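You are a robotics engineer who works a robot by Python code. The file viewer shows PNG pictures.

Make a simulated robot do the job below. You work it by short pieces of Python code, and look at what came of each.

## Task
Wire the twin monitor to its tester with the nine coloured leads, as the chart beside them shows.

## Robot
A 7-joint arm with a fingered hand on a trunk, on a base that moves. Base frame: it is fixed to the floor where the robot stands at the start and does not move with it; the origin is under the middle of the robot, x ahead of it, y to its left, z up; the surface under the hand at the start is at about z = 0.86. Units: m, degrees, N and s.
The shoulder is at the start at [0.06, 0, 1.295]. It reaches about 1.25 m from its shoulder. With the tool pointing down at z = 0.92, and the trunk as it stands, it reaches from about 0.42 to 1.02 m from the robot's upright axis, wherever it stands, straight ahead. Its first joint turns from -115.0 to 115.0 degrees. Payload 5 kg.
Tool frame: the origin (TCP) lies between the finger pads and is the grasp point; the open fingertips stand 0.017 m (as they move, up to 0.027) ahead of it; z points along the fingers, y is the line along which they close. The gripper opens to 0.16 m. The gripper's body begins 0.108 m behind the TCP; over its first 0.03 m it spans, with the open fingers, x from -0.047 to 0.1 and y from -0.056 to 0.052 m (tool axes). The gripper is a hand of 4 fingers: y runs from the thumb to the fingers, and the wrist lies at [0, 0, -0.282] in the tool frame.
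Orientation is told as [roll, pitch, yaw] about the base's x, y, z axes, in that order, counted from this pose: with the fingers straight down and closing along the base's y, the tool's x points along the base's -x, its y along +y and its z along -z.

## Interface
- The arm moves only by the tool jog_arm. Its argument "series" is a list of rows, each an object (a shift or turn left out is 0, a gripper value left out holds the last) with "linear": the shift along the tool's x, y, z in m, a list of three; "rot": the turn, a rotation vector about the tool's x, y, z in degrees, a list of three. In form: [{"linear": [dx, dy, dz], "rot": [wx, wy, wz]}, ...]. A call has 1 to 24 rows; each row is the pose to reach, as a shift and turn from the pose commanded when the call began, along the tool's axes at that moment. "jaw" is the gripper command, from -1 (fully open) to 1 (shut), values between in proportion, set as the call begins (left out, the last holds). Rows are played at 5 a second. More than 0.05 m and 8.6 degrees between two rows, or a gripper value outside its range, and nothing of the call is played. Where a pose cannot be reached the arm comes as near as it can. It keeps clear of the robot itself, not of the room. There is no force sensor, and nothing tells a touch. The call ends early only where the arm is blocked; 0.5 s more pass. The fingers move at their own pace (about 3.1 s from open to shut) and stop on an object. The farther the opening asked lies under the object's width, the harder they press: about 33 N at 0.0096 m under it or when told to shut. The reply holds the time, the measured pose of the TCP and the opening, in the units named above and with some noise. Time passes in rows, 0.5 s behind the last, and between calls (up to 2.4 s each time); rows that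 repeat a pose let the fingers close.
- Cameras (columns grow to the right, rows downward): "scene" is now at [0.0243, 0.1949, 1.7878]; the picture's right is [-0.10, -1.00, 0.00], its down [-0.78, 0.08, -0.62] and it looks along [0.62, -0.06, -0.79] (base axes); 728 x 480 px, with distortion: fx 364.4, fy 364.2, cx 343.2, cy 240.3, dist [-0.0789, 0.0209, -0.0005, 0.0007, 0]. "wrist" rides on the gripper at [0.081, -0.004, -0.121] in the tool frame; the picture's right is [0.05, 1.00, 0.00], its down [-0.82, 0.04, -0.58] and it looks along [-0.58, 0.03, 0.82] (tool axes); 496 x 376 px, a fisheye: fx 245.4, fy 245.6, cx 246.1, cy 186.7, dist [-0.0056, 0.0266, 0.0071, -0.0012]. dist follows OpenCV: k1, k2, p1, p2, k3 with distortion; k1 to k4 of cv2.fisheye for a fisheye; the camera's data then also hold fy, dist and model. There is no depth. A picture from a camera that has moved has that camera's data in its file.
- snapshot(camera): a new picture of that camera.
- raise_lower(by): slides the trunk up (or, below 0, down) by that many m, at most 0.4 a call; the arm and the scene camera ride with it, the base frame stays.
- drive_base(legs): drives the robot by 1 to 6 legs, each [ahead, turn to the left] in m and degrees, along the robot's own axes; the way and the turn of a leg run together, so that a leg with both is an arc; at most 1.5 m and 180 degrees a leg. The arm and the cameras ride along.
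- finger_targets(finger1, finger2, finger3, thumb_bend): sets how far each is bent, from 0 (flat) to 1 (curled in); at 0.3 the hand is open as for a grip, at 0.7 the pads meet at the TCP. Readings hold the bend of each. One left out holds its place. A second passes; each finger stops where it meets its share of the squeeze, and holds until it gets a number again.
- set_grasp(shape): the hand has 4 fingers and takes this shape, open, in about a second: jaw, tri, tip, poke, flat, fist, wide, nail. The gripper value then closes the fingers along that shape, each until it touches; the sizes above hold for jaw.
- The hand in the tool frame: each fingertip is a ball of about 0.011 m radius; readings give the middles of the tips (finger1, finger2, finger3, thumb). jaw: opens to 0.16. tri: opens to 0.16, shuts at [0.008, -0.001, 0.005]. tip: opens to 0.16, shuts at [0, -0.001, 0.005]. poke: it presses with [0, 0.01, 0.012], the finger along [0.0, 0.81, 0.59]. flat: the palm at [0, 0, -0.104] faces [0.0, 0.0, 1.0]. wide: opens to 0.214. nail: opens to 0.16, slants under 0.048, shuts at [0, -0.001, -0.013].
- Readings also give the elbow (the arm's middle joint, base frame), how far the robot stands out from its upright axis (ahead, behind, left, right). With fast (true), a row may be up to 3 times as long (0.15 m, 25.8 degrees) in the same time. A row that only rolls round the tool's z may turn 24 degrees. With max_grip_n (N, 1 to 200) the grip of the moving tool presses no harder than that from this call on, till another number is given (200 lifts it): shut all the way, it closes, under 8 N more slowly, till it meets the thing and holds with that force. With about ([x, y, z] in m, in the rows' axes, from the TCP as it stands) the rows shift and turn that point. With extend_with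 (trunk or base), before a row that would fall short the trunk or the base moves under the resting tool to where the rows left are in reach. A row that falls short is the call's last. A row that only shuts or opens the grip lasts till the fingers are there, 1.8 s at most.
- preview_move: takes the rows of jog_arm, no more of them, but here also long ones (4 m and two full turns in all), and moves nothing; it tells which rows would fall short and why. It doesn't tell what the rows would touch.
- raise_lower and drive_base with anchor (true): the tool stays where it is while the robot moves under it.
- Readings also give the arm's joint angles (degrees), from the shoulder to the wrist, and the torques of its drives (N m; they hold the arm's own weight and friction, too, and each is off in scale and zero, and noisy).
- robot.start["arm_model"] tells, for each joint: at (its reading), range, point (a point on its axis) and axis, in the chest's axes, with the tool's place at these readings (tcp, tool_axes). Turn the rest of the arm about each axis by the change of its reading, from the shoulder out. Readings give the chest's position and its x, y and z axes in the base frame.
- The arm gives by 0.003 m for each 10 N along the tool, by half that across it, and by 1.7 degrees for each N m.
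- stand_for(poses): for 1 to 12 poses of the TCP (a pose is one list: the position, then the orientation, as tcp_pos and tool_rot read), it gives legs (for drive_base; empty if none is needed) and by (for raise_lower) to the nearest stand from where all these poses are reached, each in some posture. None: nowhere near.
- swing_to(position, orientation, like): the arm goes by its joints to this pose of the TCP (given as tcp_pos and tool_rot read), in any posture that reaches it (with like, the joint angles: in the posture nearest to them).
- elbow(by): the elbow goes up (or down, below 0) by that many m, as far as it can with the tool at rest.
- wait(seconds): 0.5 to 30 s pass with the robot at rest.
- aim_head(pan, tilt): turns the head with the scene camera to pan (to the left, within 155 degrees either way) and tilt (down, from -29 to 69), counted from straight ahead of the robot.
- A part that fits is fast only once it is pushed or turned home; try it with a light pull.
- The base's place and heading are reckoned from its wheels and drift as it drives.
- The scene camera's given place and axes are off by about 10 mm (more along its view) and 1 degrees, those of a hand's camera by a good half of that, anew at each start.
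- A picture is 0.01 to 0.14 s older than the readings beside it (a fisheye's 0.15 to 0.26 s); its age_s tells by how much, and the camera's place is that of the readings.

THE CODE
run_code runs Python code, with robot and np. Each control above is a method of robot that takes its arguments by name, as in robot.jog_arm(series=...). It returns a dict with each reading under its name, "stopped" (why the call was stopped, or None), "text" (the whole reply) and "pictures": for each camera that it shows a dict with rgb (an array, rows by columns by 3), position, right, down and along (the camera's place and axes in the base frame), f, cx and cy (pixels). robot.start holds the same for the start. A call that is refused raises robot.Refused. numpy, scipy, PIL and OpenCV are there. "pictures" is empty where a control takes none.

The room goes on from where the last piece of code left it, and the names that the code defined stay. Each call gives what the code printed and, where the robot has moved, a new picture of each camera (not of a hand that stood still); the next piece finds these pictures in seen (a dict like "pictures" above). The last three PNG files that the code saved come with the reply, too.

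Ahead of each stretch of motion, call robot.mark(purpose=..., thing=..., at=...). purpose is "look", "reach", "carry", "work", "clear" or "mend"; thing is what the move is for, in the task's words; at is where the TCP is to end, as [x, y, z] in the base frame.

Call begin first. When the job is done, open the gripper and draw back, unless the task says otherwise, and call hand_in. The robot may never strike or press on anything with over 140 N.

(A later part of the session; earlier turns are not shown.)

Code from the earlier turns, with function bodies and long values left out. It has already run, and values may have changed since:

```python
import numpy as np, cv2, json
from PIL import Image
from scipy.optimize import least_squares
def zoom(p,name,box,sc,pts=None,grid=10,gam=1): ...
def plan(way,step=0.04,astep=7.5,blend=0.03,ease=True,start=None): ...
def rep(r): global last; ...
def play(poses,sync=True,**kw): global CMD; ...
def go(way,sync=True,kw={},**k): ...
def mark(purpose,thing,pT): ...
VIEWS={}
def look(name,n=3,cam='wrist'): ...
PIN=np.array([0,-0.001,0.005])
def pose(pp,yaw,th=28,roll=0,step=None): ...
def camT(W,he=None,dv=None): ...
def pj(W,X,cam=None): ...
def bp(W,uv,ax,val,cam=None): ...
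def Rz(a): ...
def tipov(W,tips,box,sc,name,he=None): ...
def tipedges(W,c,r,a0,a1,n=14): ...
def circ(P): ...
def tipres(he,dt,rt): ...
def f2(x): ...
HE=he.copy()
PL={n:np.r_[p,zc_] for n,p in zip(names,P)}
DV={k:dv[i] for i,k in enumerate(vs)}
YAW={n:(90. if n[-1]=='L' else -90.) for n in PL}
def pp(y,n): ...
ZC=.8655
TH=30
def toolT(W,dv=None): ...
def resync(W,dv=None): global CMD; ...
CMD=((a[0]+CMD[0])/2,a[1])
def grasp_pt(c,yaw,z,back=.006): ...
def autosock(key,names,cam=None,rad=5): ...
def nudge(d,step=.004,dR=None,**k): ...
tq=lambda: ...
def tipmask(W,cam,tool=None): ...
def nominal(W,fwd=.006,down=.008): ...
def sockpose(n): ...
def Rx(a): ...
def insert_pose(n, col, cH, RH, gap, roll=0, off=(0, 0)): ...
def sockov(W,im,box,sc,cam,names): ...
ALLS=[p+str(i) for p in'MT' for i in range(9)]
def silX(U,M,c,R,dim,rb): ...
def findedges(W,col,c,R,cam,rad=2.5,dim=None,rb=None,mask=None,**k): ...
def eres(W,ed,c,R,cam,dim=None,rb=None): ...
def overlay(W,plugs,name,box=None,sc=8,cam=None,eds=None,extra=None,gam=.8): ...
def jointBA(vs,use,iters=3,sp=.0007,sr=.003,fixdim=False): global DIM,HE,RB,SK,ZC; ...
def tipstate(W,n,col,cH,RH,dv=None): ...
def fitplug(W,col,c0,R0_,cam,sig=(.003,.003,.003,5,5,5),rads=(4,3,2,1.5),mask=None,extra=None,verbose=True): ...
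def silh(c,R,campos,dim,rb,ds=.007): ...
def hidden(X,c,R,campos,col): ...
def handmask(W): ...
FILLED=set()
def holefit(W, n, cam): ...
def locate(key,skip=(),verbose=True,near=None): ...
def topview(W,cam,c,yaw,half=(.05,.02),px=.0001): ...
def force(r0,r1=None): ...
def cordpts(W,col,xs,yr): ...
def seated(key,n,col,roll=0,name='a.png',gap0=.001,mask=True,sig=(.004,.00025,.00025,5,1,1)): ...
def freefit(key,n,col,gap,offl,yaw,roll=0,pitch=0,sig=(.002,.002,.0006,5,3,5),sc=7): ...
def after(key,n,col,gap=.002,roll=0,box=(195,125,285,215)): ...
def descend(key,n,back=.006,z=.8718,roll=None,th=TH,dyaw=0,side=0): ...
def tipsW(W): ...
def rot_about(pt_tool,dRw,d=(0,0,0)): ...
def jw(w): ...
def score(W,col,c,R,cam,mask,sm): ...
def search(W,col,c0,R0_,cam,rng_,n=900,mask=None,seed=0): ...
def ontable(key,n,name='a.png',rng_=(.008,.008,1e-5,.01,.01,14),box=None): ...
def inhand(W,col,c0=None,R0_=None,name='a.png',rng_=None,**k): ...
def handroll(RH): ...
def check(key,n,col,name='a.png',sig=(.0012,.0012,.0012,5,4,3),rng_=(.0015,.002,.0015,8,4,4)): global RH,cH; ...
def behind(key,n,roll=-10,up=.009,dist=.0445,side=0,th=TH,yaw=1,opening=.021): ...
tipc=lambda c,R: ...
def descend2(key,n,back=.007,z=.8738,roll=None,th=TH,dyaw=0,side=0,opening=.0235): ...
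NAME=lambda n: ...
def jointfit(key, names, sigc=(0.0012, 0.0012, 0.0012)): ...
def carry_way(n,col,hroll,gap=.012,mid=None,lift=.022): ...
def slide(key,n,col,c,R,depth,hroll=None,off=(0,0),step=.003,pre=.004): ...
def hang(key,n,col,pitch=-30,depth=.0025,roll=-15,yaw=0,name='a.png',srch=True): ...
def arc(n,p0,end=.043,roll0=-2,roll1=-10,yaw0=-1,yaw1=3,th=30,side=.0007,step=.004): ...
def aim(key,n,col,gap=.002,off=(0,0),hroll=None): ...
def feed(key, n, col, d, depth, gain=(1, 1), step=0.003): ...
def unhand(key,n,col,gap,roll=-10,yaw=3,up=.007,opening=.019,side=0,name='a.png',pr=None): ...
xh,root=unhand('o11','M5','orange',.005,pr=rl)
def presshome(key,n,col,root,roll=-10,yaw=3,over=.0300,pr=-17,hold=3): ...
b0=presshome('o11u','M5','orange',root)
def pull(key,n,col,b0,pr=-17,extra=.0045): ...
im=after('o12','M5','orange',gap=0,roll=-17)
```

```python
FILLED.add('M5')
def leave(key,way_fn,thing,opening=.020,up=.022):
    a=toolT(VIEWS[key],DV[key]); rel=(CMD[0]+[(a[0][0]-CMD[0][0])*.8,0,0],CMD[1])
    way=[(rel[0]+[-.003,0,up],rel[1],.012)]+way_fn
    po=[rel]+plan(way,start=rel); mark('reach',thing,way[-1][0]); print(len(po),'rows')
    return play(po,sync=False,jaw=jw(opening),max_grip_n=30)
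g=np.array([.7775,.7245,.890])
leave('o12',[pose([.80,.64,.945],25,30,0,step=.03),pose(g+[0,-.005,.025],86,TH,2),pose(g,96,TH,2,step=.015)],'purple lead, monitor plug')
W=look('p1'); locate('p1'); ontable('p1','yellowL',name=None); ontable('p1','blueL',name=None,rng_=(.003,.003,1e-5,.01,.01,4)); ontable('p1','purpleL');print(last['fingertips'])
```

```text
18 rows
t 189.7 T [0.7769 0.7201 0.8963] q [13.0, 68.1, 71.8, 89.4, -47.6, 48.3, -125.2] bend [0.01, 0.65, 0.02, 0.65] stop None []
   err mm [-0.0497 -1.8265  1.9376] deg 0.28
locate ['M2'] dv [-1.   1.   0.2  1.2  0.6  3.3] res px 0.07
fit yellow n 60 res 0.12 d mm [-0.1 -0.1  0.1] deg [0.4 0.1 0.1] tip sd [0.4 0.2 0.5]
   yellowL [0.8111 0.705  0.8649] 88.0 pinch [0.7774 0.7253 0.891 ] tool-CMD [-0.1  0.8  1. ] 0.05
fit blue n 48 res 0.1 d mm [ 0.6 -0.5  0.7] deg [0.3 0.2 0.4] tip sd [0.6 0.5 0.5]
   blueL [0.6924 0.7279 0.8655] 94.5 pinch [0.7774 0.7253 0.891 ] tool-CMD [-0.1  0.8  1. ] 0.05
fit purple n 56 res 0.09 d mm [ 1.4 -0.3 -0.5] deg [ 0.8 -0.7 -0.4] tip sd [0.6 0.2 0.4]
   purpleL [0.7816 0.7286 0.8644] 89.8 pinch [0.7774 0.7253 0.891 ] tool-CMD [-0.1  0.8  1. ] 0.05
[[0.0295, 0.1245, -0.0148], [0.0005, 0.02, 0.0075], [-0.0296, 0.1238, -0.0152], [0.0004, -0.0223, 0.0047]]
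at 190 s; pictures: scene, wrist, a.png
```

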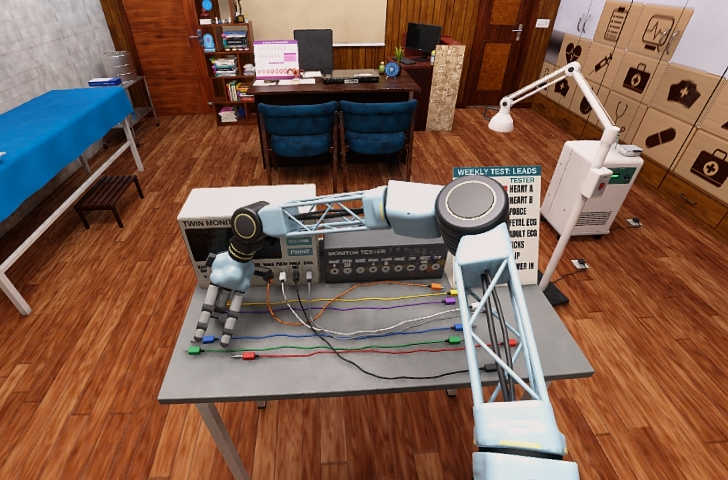

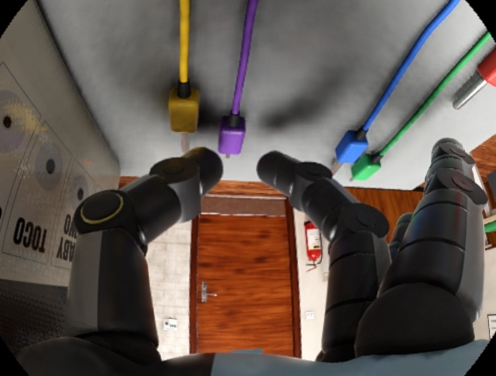

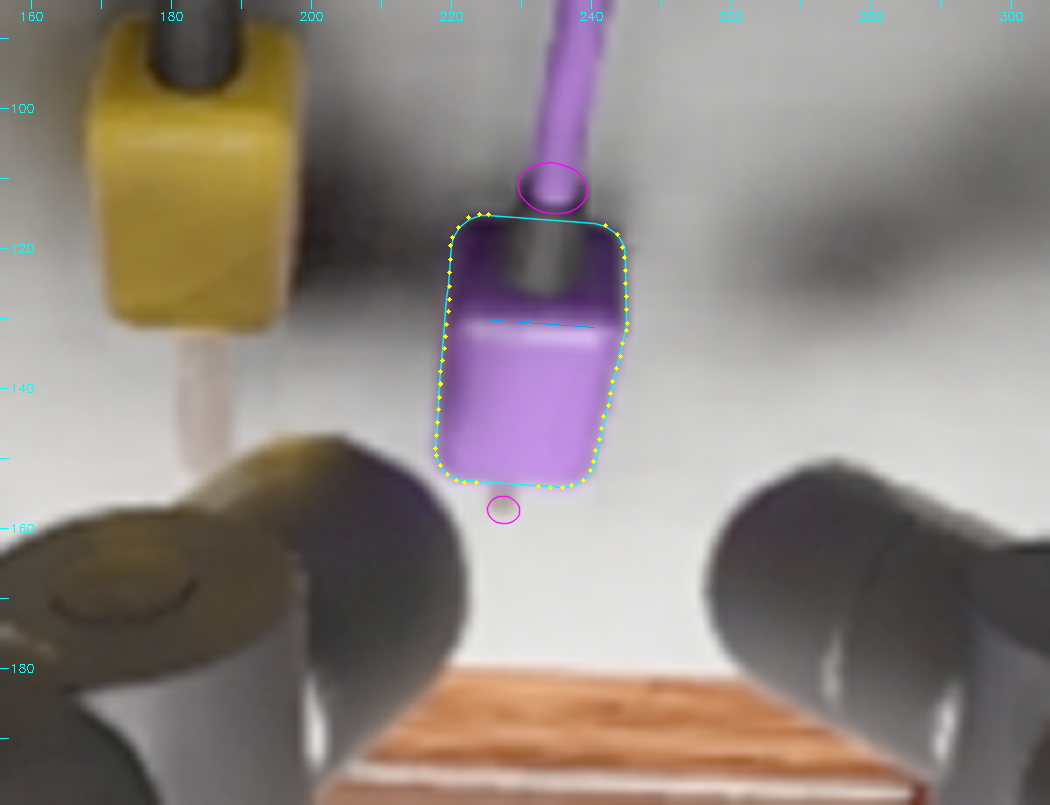

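```python
resync(VIEWS['p1'],DV['p1']); b0=last
way=[pose([.7781,.728,.884],96,TH,3,step=.006),pose([.7781,.728,.8768],96,TH,3,step=.004),pose([.773,.7268,.8765],96,TH,3,step=.004),pose([.7615,.7205,.8745],96,TH,4,step=.005)]
mark('reach','purple lead, monitor plug',way[-1][0])
go(way,sync=False,kw=dict(jaw=jw(.024))); force(b0)
PL['purpleL']=np.array([.765,.722,ZC]); YAW['purpleL']=98
W=look('p2'); locate('p2'); ontable('p2','yellowL',name=None,rng_=(.003,.003,1e-5,.01,.01,6)); ontable('p2','purpleL',rng_=(.008,.006,1e-5,.01,.01,22));
```

```text
t 191.9 T [0.7616 0.7163 0.8813] q [13.7, 69.1, 71.9, 91.2, -48.1, 47.9, -124.2] bend [0.01, 0.64, 0.02, 0.63] stop None []
   err mm [ 0.564  -1.6744  2.4107] deg 0.33
   force on hand (u,v,z) N [3.7 1.9 4.7]
locate ['M1', 'M2'] dv [-0.1 -0.1  0.   0.2 -0.   0.3] res px 0.03
fit yellow n 62 res 0.19 d mm [-2.2  0.4  0.5] deg [-0.4 -0.4  2.8] tip sd [0.4 0.3 0.4]
   yellowL [0.8077 0.6986 0.8654] 98.4 pinch [0.7631 0.7201 0.8764] tool-CMD [ 1.5 -0.4  1.9] 0.5
fit purple n 55 res 0.13 d mm [-0.3 -0.3  0.4] deg [-0.6 -0.1 -1.8] tip sd [0.7 0.2 0.3]
   purpleL [0.7668 0.7268 0.8653] 92.6 pinch [0.7631 0.7201 0.8764] tool-CMD [ 1.5 -0.4  1.9] 0.5
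at 192 s; pictures: scene, wrist, a.png
```

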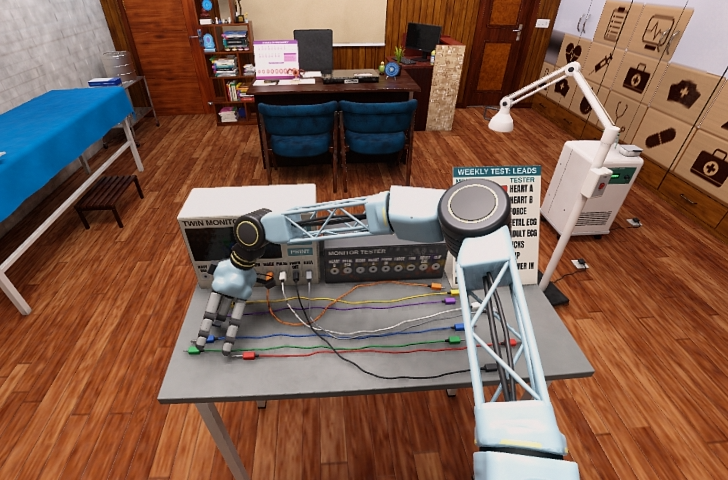

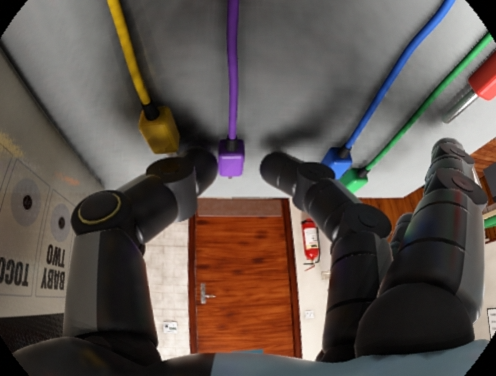

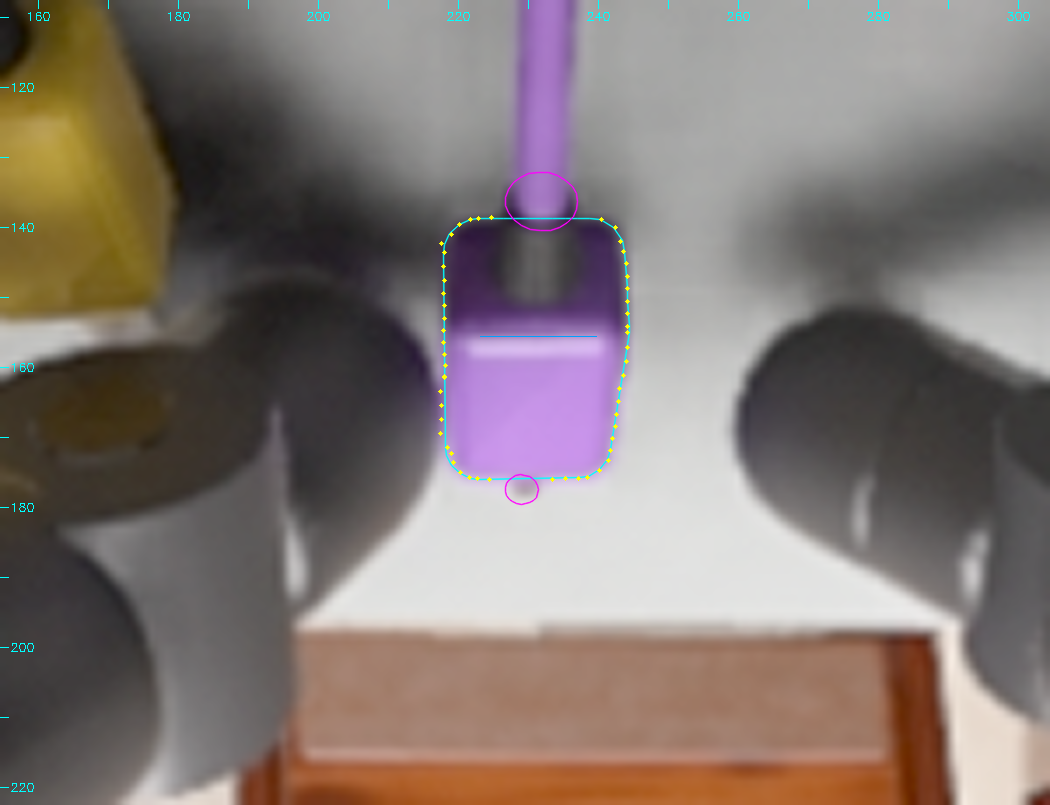

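```python
p=CMD[0]+CMD[1]@PIN
way=[pose([.7622,.7203,.8785],97,TH,3,step=.003),pose([.7490,.7195,.8780],99,TH,3,step=.005),pose([.7515,.7178,.8745],100,TH,4,step=.003)]
mark('reach','purple lead, monitor plug',way[-1][0])
go(way,sync=False); force(b0)
PL['purpleL']=np.array([.753,.726,ZC]); YAW['purpleL']=95
W=look('p3'); locate('p3'); ontable('p3','yellowL',name=None,rng_=(.003,.003,1e-5,.01,.01,6)); ontable('p3','purpleL',rng_=(.005,.005,1e-5,.01,.01,15));
```

```text
t 194.0 T [0.7513 0.7135 0.8814] q [14.2, 70.2, 73.2, 91.3, -47.3, 50.0, -128.2] bend [0.01, 0.64, 0.02, 0.64] stop None []
   err mm [ 0.0893 -1.756   2.5107] deg 0.47
   force on hand (u,v,z) N [1.9 3.4 2. ]
locate ['M1', 'M2'] dv [-0.4  0.7  0.3  0.6 -0.3  1.4] res px 0.08
fit yellow n 61 res 0.16 d mm [-1.8  0.7  1.5] deg [-0.   0.1 -0.3] tip sd [0.4 0.3 0.4]
   yellowL [0.8071 0.6978 0.8663] 97.2 pinch [0.7514 0.7167 0.8765] tool-CMD [-0.1 -1.1  2. ] 0.52
fit purple n 55 res 0.15 d mm [-1.2  0.1  1. ] deg [-0.1 -0.8  1.2] tip sd [0.7 0.2 0.3]
   purpleL [0.7524 0.7259 0.8659] 97.4 pinch [0.7514 0.7167 0.8765] tool-CMD [-0.1 -1.1  2. ] 0.52
at 194 s; pictures: scene, wrist, a.png
```

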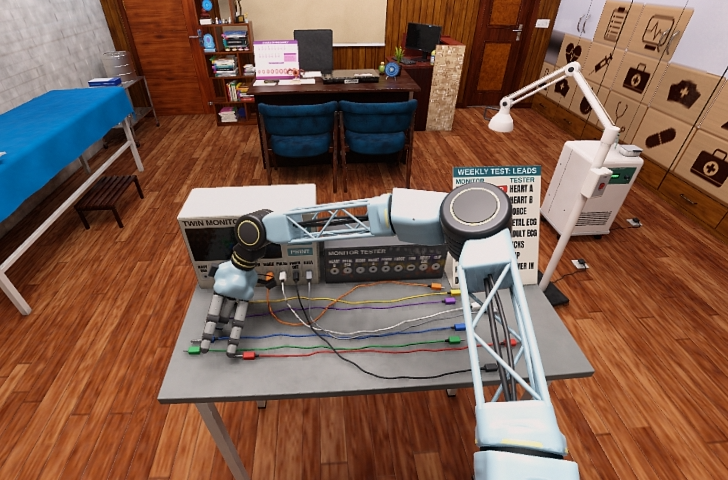

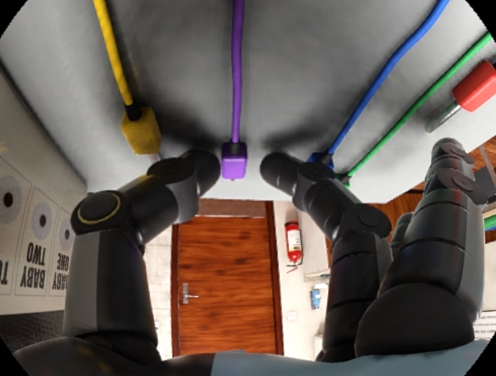

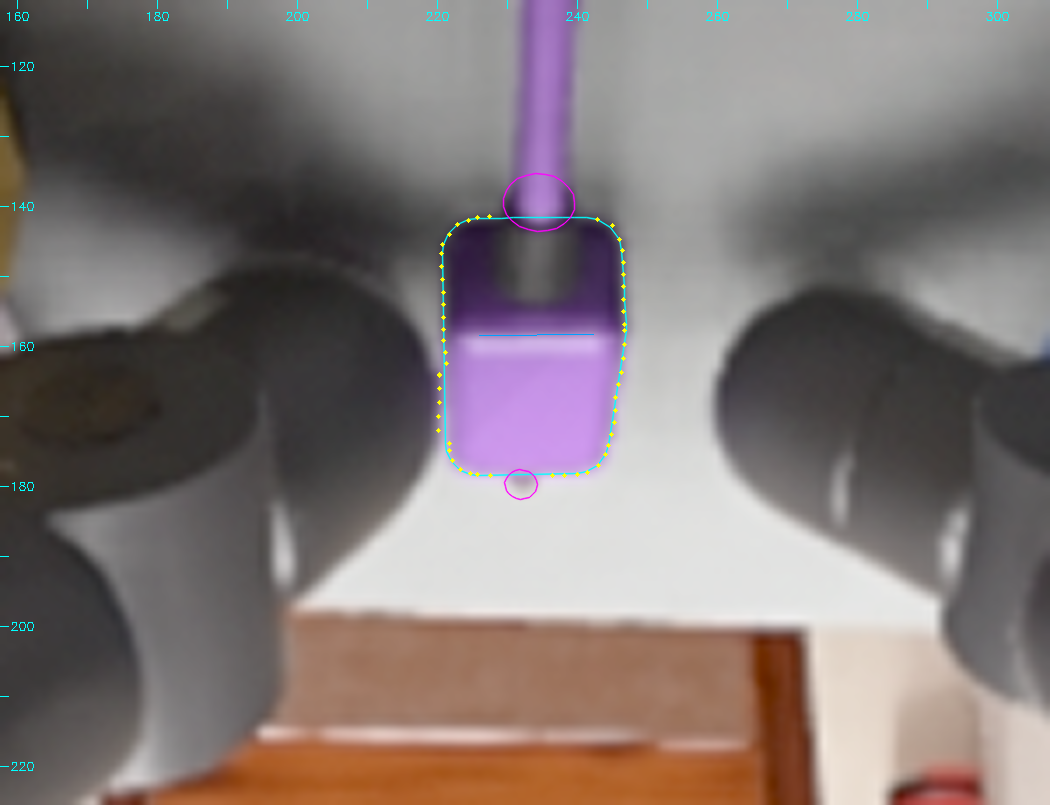

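```python
b0=last
q=rot_about(PIN,Rz(3.5),[.0022,.0005,-.0020])
play([q]*4,sync=False,jaw=jw(.006),max_grip_n=5); force(b0)
W=look('p4'); print(last['fingertips'],last['grip_width'])
c_,R_=nominal(W,.008,.009); cH,RH=inhand(W,'purple',c_,R_@Rz(-5)@Rx(-3),sig=(.002,.002,.002,3,2,4),rads=(2.5,2,1.5,1.2))
```

```text
t 195.3 T [0.7554 0.7137 0.8817] q [13.7, 71.4, 73.9, 89.4, -47.2, 52.5, -132.2] bend [0.13, 0.68, 0.13, 0.66] stop None []
   err mm [ 1.8067 -1.9635  4.8107] deg 0.72
   force on hand (u,v,z) N [ 1.9 -2.   2.3]
[[0.0309, 0.111, -0.0035], [0.0002, 0.0165, 0.0062], [-0.0306, 0.1114, -0.0042], [-0.0002, -0.0193, 0.0044]] 0.0121
fit purple n 32 res 0.11 d mm [ 1.5 -0.7 -1. ] deg [ 0.3 -0.6  1.1] tip sd [1.  0.3 0.4]
  centre from pinch (plug axes) mm [  9.3   0.9 -10. ] rpy in hand [-2.7 -0.5 -3.8] tip dist 35.8
at 195 s; pictures: scene, wrist, a.png
```

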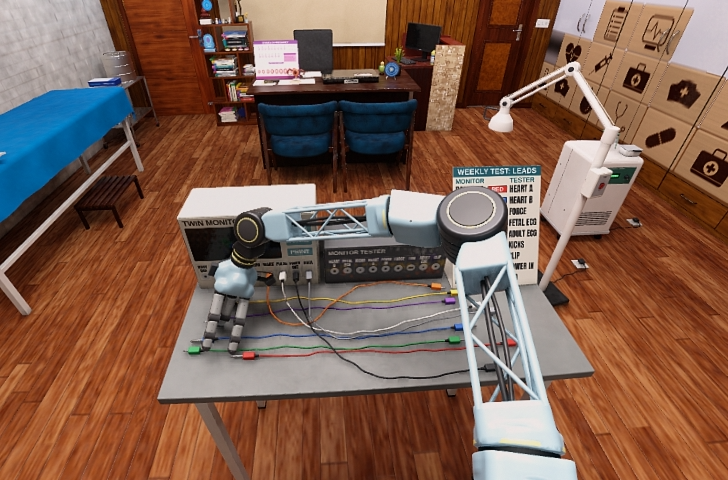

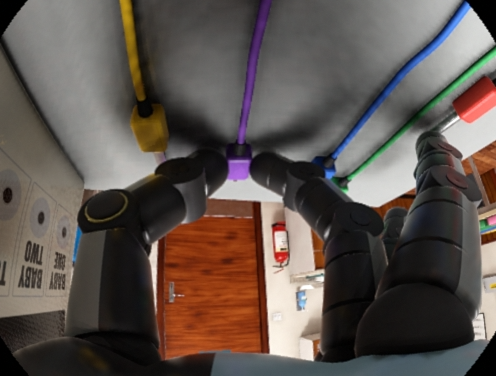

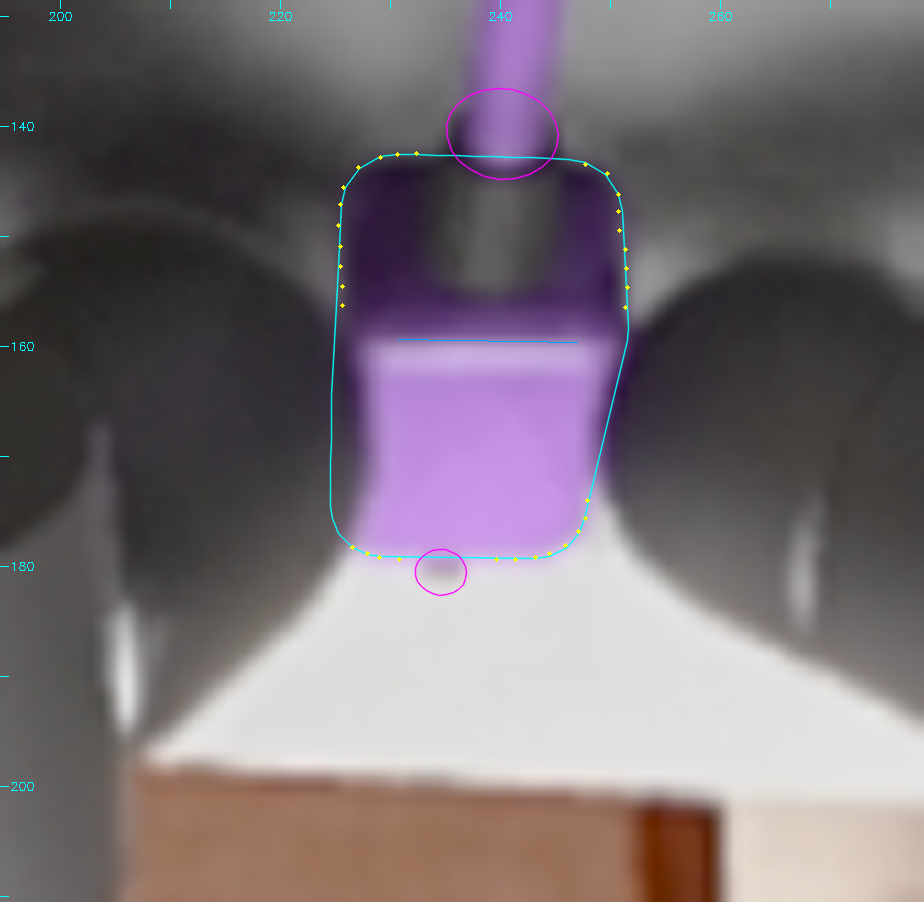

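```python
way=carry_way('M4','purple',-15,gap=.006,lift=.03)
mark('carry','purple lead, monitor plug',way[-1][0])
go(way,sync=False)
d,e=check('p5','M4','purple',sig=(.0012,.0012,.0012,4,4,3))
```

```text
t 200.2 T [0.8279 0.6228 0.9266] q [-25.8, 38.9, 17.8, 95.9, -59.5, 46.4, -15.5] bend [0.15, 0.68, 0.15, 0.67] stop None []
   err mm [-0.46   -2.3364  1.6938] deg 0.2
locate ['T0', 'T1'] dv [-0.1 -0.2  0.3 -1.9 -0.9 -1.2] res px 0.02
tool-CMD [ 1.5 -1.1 -1.2] 0.35 tips [[0.0301, 0.1081, -0.0029], [0.0002, 0.0165, 0.0062], [-0.0302, 0.1091, -0.0032], [-0.0002, -0.0193, 0.0044]]
fit purple n 31 res 0.08 d mm [ 0.6 -0.3 -0.7] deg [-0.2  0.6 -1.7] tip sd [0.8 0.3 0.4]
  centre from pinch (plug axes) mm [ 10.    1.  -11.2] rpy in hand [-2.  -2.1 -2.9] tip dist 35.8
tip - socket (in,left,up) mm [-3.4 -0.4 -1.4] roll,pitch,yaw [-17.1  -1.5   1.1] body gap 17.4
at 200 s; pictures: scene, wrist, a.png
```

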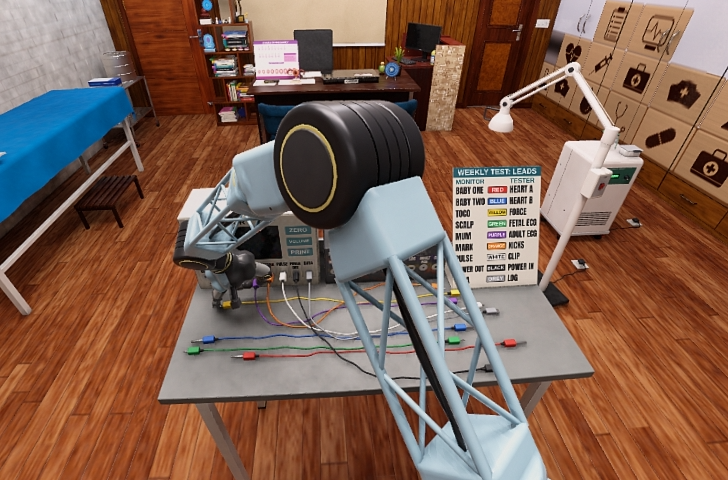

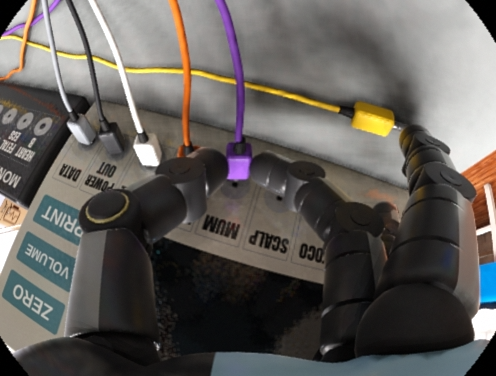

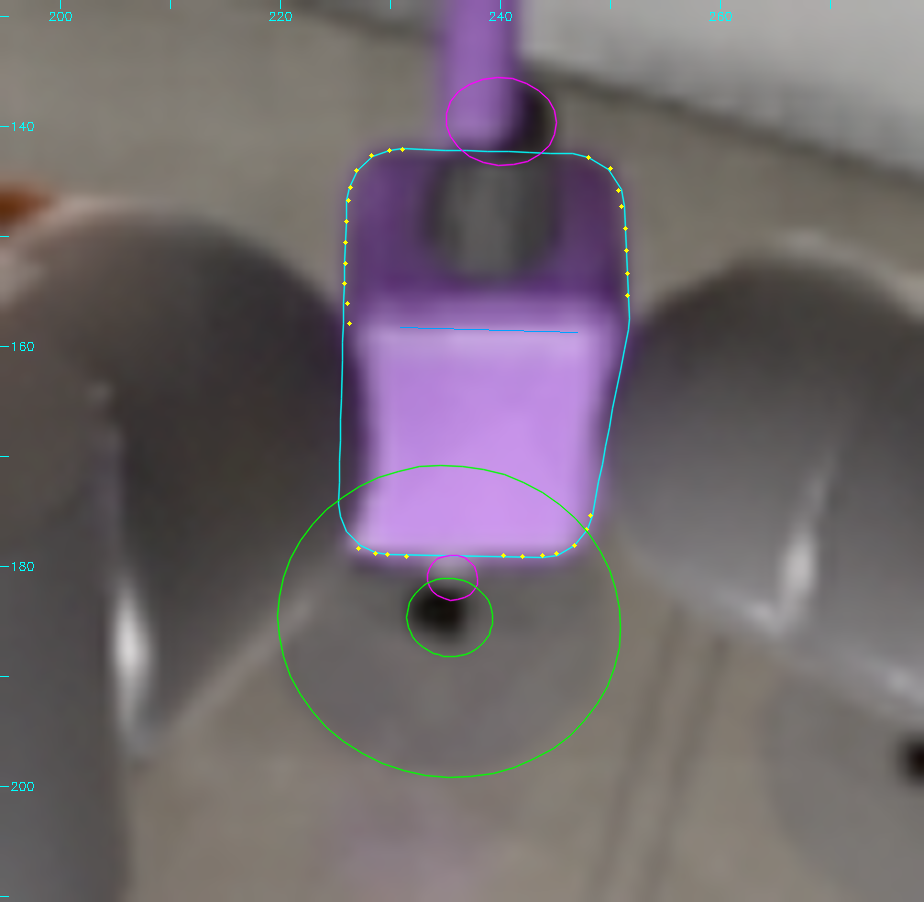

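```python
W=VIEWS['p5']; cam=camT(W,HE,DV['p5'])
for n in('M3','M2'):
    q=holefit(W,n,cam); s_=sockpose(n)[0]; print(n,pj(W,s_,cam),q, None if q is None else ((bp(W,q[None],0,s_[0],cam)[0]-s_)*1000).round(1))
s_=sockpose('M4')[0]; print(((bp(W,np.array([[234.2,183.7]]),0,s_[0],cam)[0]-s_)*1000).round(1))
zoom(W,'a.png',(220,170,330,225),10,gam=.8);
```

```text
M3 [[280.2596 198.2298]] None None
M2 [[323.1867 211.2332]] None None
[ 0.  -1.1 -0.4]
at 200 s; pictures: a.png
```

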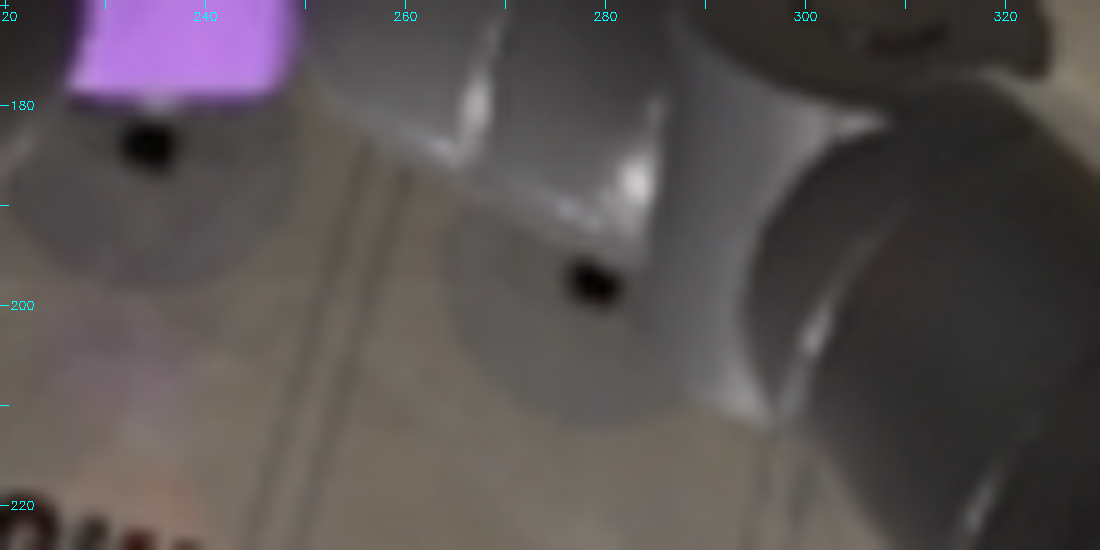

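```python
MAN={}
def locate(key,skip=(),verbose=True,near=None):
    W=VIEWS[key]; cam=camT(W); m=handmask(W); ob=[(n,np.array(q,float)) for n,q in MAN.get(key,{}).items()]
    for n in ALLS:
        if n in FILLED or n in skip or n in MAN.get(key,{}): continue
        s=sockpose(n)[0]; uv=pj(W,s,cam)[0]; d=s-cam[0]
        if not(8<uv[0]<488 and 8<uv[1]<368) or m[int(uv[1]),int(uv[0])] or d[0]/np.linalg.norm(d)<.5: continue
        q=holefit(W,n,cam)
        if q is not None and np.linalg.norm(q-uv)<4.5: ob.append((n,q))
    def F(dv):
        c=camT(W,HE,dv); r=[dv[:3]/.0007,dv[3:]/.003]
        for n,q in ob: z=(pj(W,sockpose(n)[0],c)[0]-q)/.25; r.append(z/(1+.5*z*z)**.25)
        return np.concatenate(r)
    s=least_squares(F,np.zeros(6),x_scale=.001); DV[key]=s.x
    if verbose: print('locate',[n for n,_ in ob],'dv',(s.x*1000).round(1),'res px',round(np.abs(s.fun[6:]).mean()*.25,2) if ob else None)
    W['ob']=ob; return s.x
rl=-17
b0=feed('p5','M4','purple',np.array([-.0038,.0007,-.0003]),.0108)
im=after('p6','M4','purple',gap=.005,roll=rl); Image.fromarray(im).save('a.png')
```

```text
t 202.0 T [0.8433 0.6233 0.927 ] q [-25.2, 40.0, 17.8, 93.9, -59.0, 46.7, -17.2] bend [0.02, 0.7, 0.03, 0.68] stop None []
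   err mm [ 0.3441 -1.0028  1.7938] deg 0.3
   force on hand (u,v,z) N [-0.2  0.1 -0.5]
   tool-CMD [ 0.7 -1.2 -0.2] pinch-socket [-28.   1.  10.] [-0.0006, 0.011, 0.0064] [0.0008, -0.016, 0.0038] nsock 1 dv [-0.2 -0.1 -0.1  0.2  0.5 -1. ]
fit purple n 1 res 0.28 d mm [-3.   0.  -0.1] deg [ 1.4  0.1 -0.2] tip sd [1.8 1.7 0.6]
   p6 front face (in,left,up) [-8.  -0.1 -0.1] rpy [-15.6   0.   -0.3]
at 202 s; pictures: scene, wrist, a.png
```

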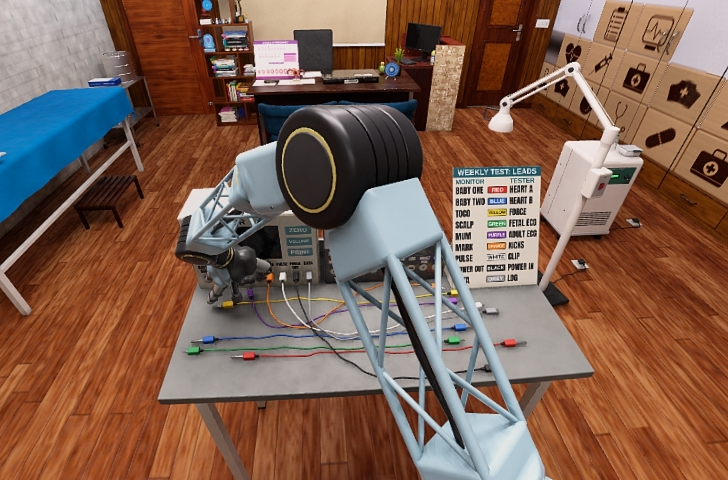

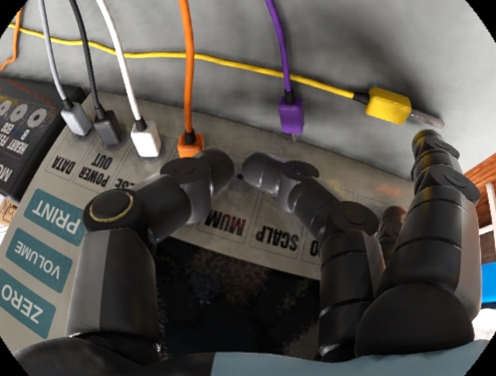

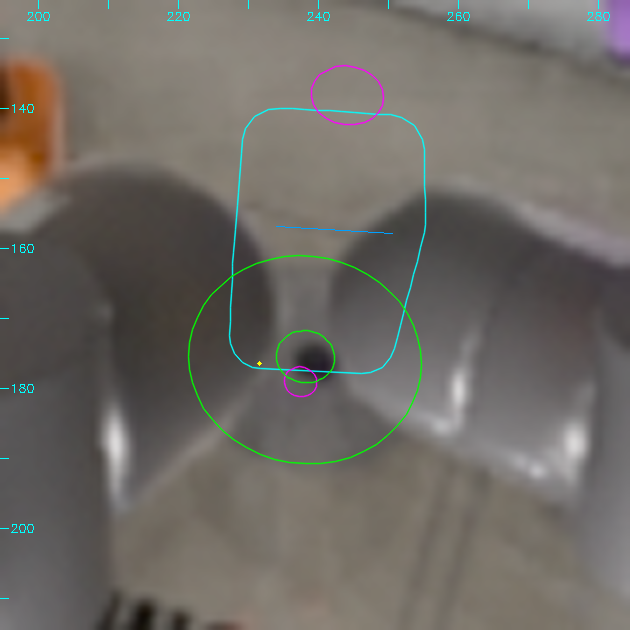

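```python
MAN['p7']={'M4':(239.3,176.0)}
W=look('p7'); locate('p7'); cam=camT(W,HE,DV['p7'])
c=bp(W,np.array([[291.,117]]),2,ZC,cam)[0]; print(c); PL['purpleL']=c; YAW['purpleL']=5
ontable('p7','yellowL',name=None,rng_=(.005,.005,1e-5,.01,.01,8))
ontable('p7','purpleL',rng_=(.006,.006,1e-5,.01,.01,25),box=(240,40,460,170));
```

```text
locate ['M4', 'T0'] dv [ 0.3 -0.9 -0.4 -0.3  0.8 -0.9] res px 0.07
[0.8498 0.6441 0.8649]
fit yellow n 60 res 0.14 d mm [-1.4  0.9  1.4] deg [ 0.2  0.  -1.6] tip sd [0.2 0.5 0.6]
   yellowL [0.8081 0.6995 0.8663] 97.5 pinch [0.8466 0.6202 0.9206] tool-CMD [ 1.1 -2.1 -0.6] 0.21
fit purple n 54 res 0.09 d mm [-0.3  0.6  0.1] deg [-0.6 -0.9  1.5] tip sd [0.5 0.2 0.5]
   purpleL [0.8476 0.6439 0.8649] 18.7 pinch [0.8466 0.6202 0.9206] tool-CMD [ 1.1 -2.1 -0.6] 0.21
at 202 s; pictures: a.png
```

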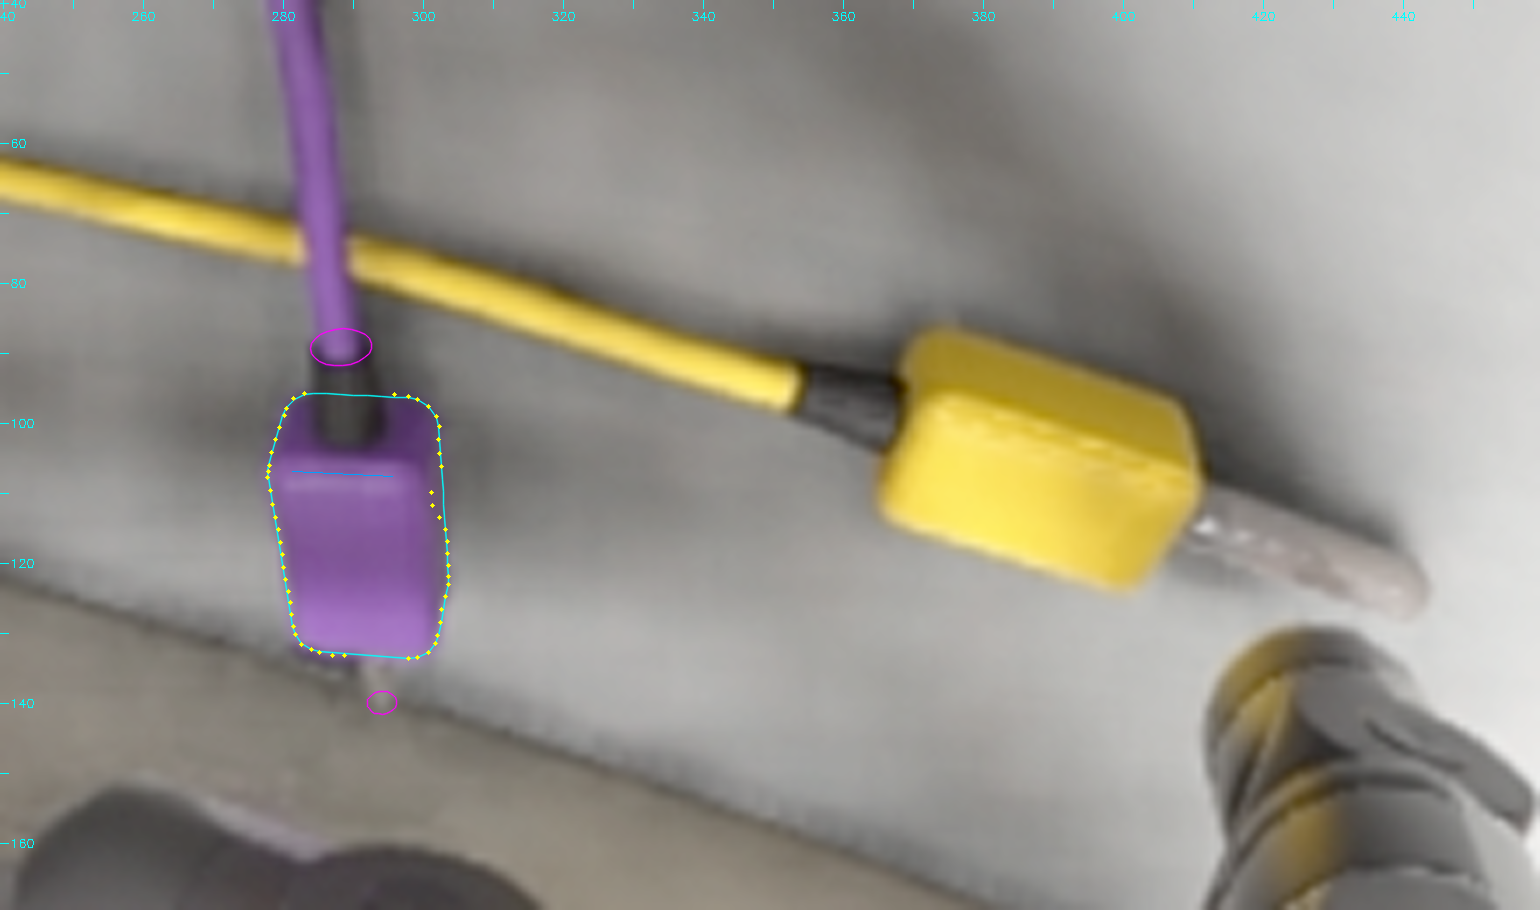

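```python
resync(VIEWS['p7'],DV['p7']); b0=last
g=grasp_pt(PL['purpleL'],YAW['purpleL'],.8745,.0075)
way=[pose([.835,.634,.915],4,32,-4,step=.012),pose(g+[-.002,0,.013],3,34,4,step=.012)]
mark('mend','purple lead, monitor plug',way[-1][0])
go(way,sync=False,kw=dict(jaw=jw(.026),max_grip_n=30)); force(b0)
W=look('p8'); locate('p8'); ontable('p8','purpleL',rng_=(.003,.003,1e-5,.01,.01,6));
```

```text
t 203.7 T [0.8353 0.6418 0.8955] q [-26.6, 37.1, 10.8, 104.2, -71.6, 21.1, 6.7] bend [0.01, 0.64, 0.01, 0.64] stop None []
   err mm [-0.3658 -0.2037  3.7952] deg 0.33
   force on hand (u,v,z) N [-0.8 -0.7  3.4]
locate ['M2', 'M3', 'M4'] dv [ 0.  -0.3  0.  -1.3 -0.  -0.3] res px 0.16
fit purple n 52 res 0.13 d mm [-0.4  0.3  0.9] deg [ 0.4 -0.4 -0.1] tip sd [0.6 0.2 0.3]
   purpleL [0.8472 0.6434 0.8658] 18.6 pinch [0.8394 0.6414 0.8884] tool-CMD [ 1.  -0.   0.9] 0.35
at 204 s; pictures: scene, wrist, a.png
```

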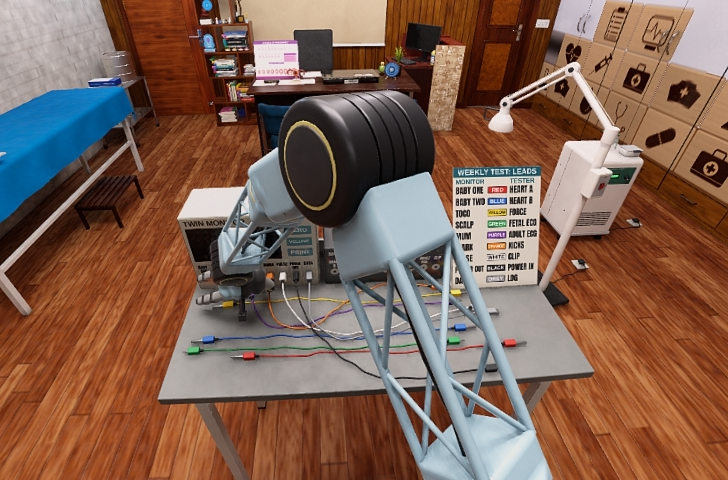

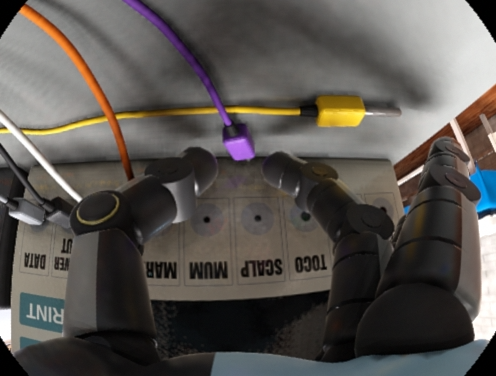

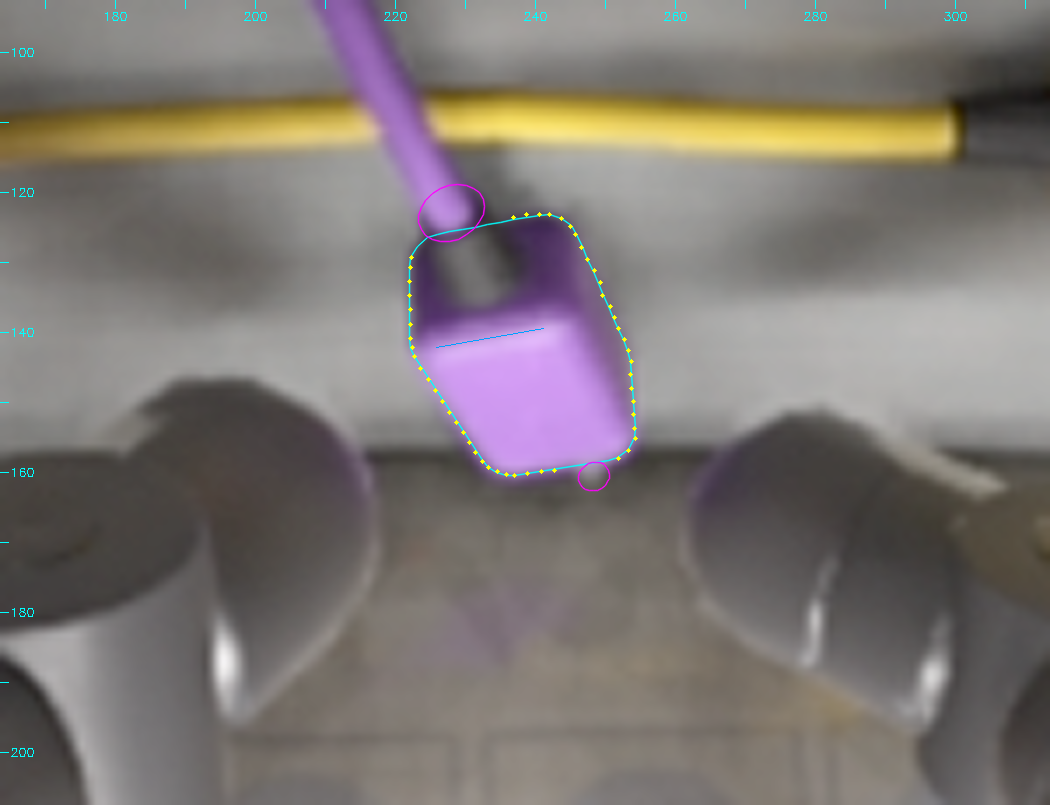

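```python
b0=last
way=[(CMD[0]+[.0008,-.0002,-.0140],CMD[1],.005)]
mark('mend','purple lead, monitor plug',way[-1][0])
go(way,sync=False); force(b0)
W=look('p9'); locate('p9'); ontable('p9','purpleL',rng_=(.002,.002,1e-5,.01,.01,4));
```

```text
t 205.3 T [0.8337 0.643  0.8799] q [-27.1, 38.1, 10.3, 104.2, -74.0, 21.0, 9.3] bend [0.01, 0.64, 0.01, 0.63] stop None []
   err mm [-2.71    1.1432  2.1952] deg 0.36
   force on hand (u,v,z) N [-0.4  1.1  3.1]
locate ['M2', 'M3', 'M4'] dv [ 0.7 -0.5  0.1 -1.8 -0.5 -2. ] res px 0.1
fit purple n 52 res 0.15 d mm [-1.5  0.3  0.9] deg [-0.1 -0.4 -0. ] tip sd [0.6 0.2 0.3]
   purpleL [0.8467 0.6434 0.8658] 18.5 pinch [0.8382 0.6416 0.8756] tool-CMD [-1.   0.3  2.1] 0.38
at 205 s; pictures: scene, wrist, a.png
```

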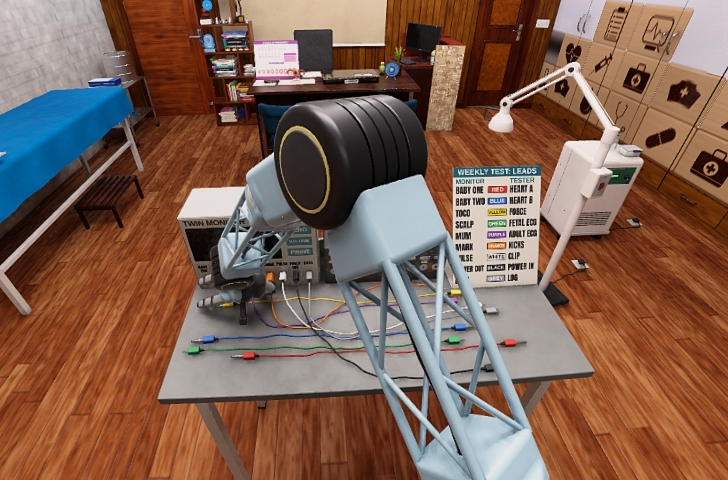

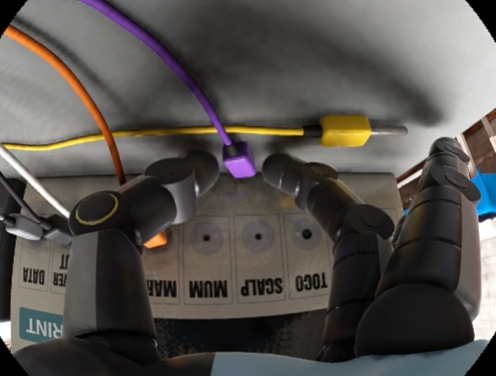

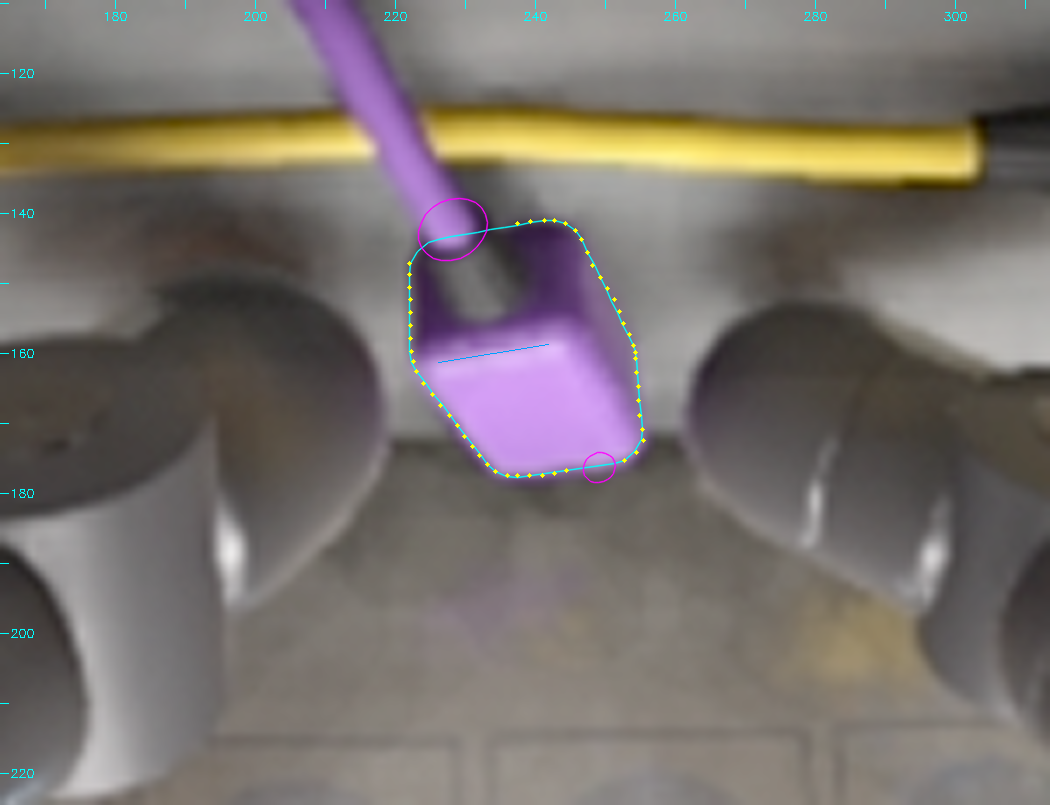

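```python
play([(CMD[0]+[.0022,.0003,.0004],CMD[1])]*5,sync=False,jaw=jw(.006),max_grip_n=5); force(b0)
W=look('p10'); locate('p10'); ontable('p10','purpleL',rng_=(.003,.003,1e-5,.01,.01,12)); print(last['fingertips'])
```

```text
t 206.8 T [0.8372 0.6425 0.8803] q [-27.0, 38.2, 10.3, 104.1, -74.0, 20.8, 9.4] bend [0.12, 0.68, 0.13, 0.66] stop None []
   err mm [-1.3843  0.4198  2.1952] deg 0.45
   force on hand (u,v,z) N [-0.9 -1.4  1.3]
locate ['M2', 'M3', 'M4'] dv [ 0.1 -0.3 -0.5 -1.5  1.6 -0.8] res px 0.08
fit purple n 35 res 0.19 d mm [-0.9  0.   1. ] deg [-0.2 -1.   0. ] tip sd [0.8 0.3 0.4]
   purpleL [0.8478 0.6433 0.8658] 13.3 pinch [0.8403 0.6415 0.8759] tool-CMD [-1.1 -0.   2. ] 0.58
[[0.0295, 0.1115, -0.0054], [-0.0002, 0.0153, 0.0056], [-0.0303, 0.1121, -0.0043], [-0.0001, -0.0203, 0.0042]]
at 207 s; pictures: scene, wrist, a.png
```

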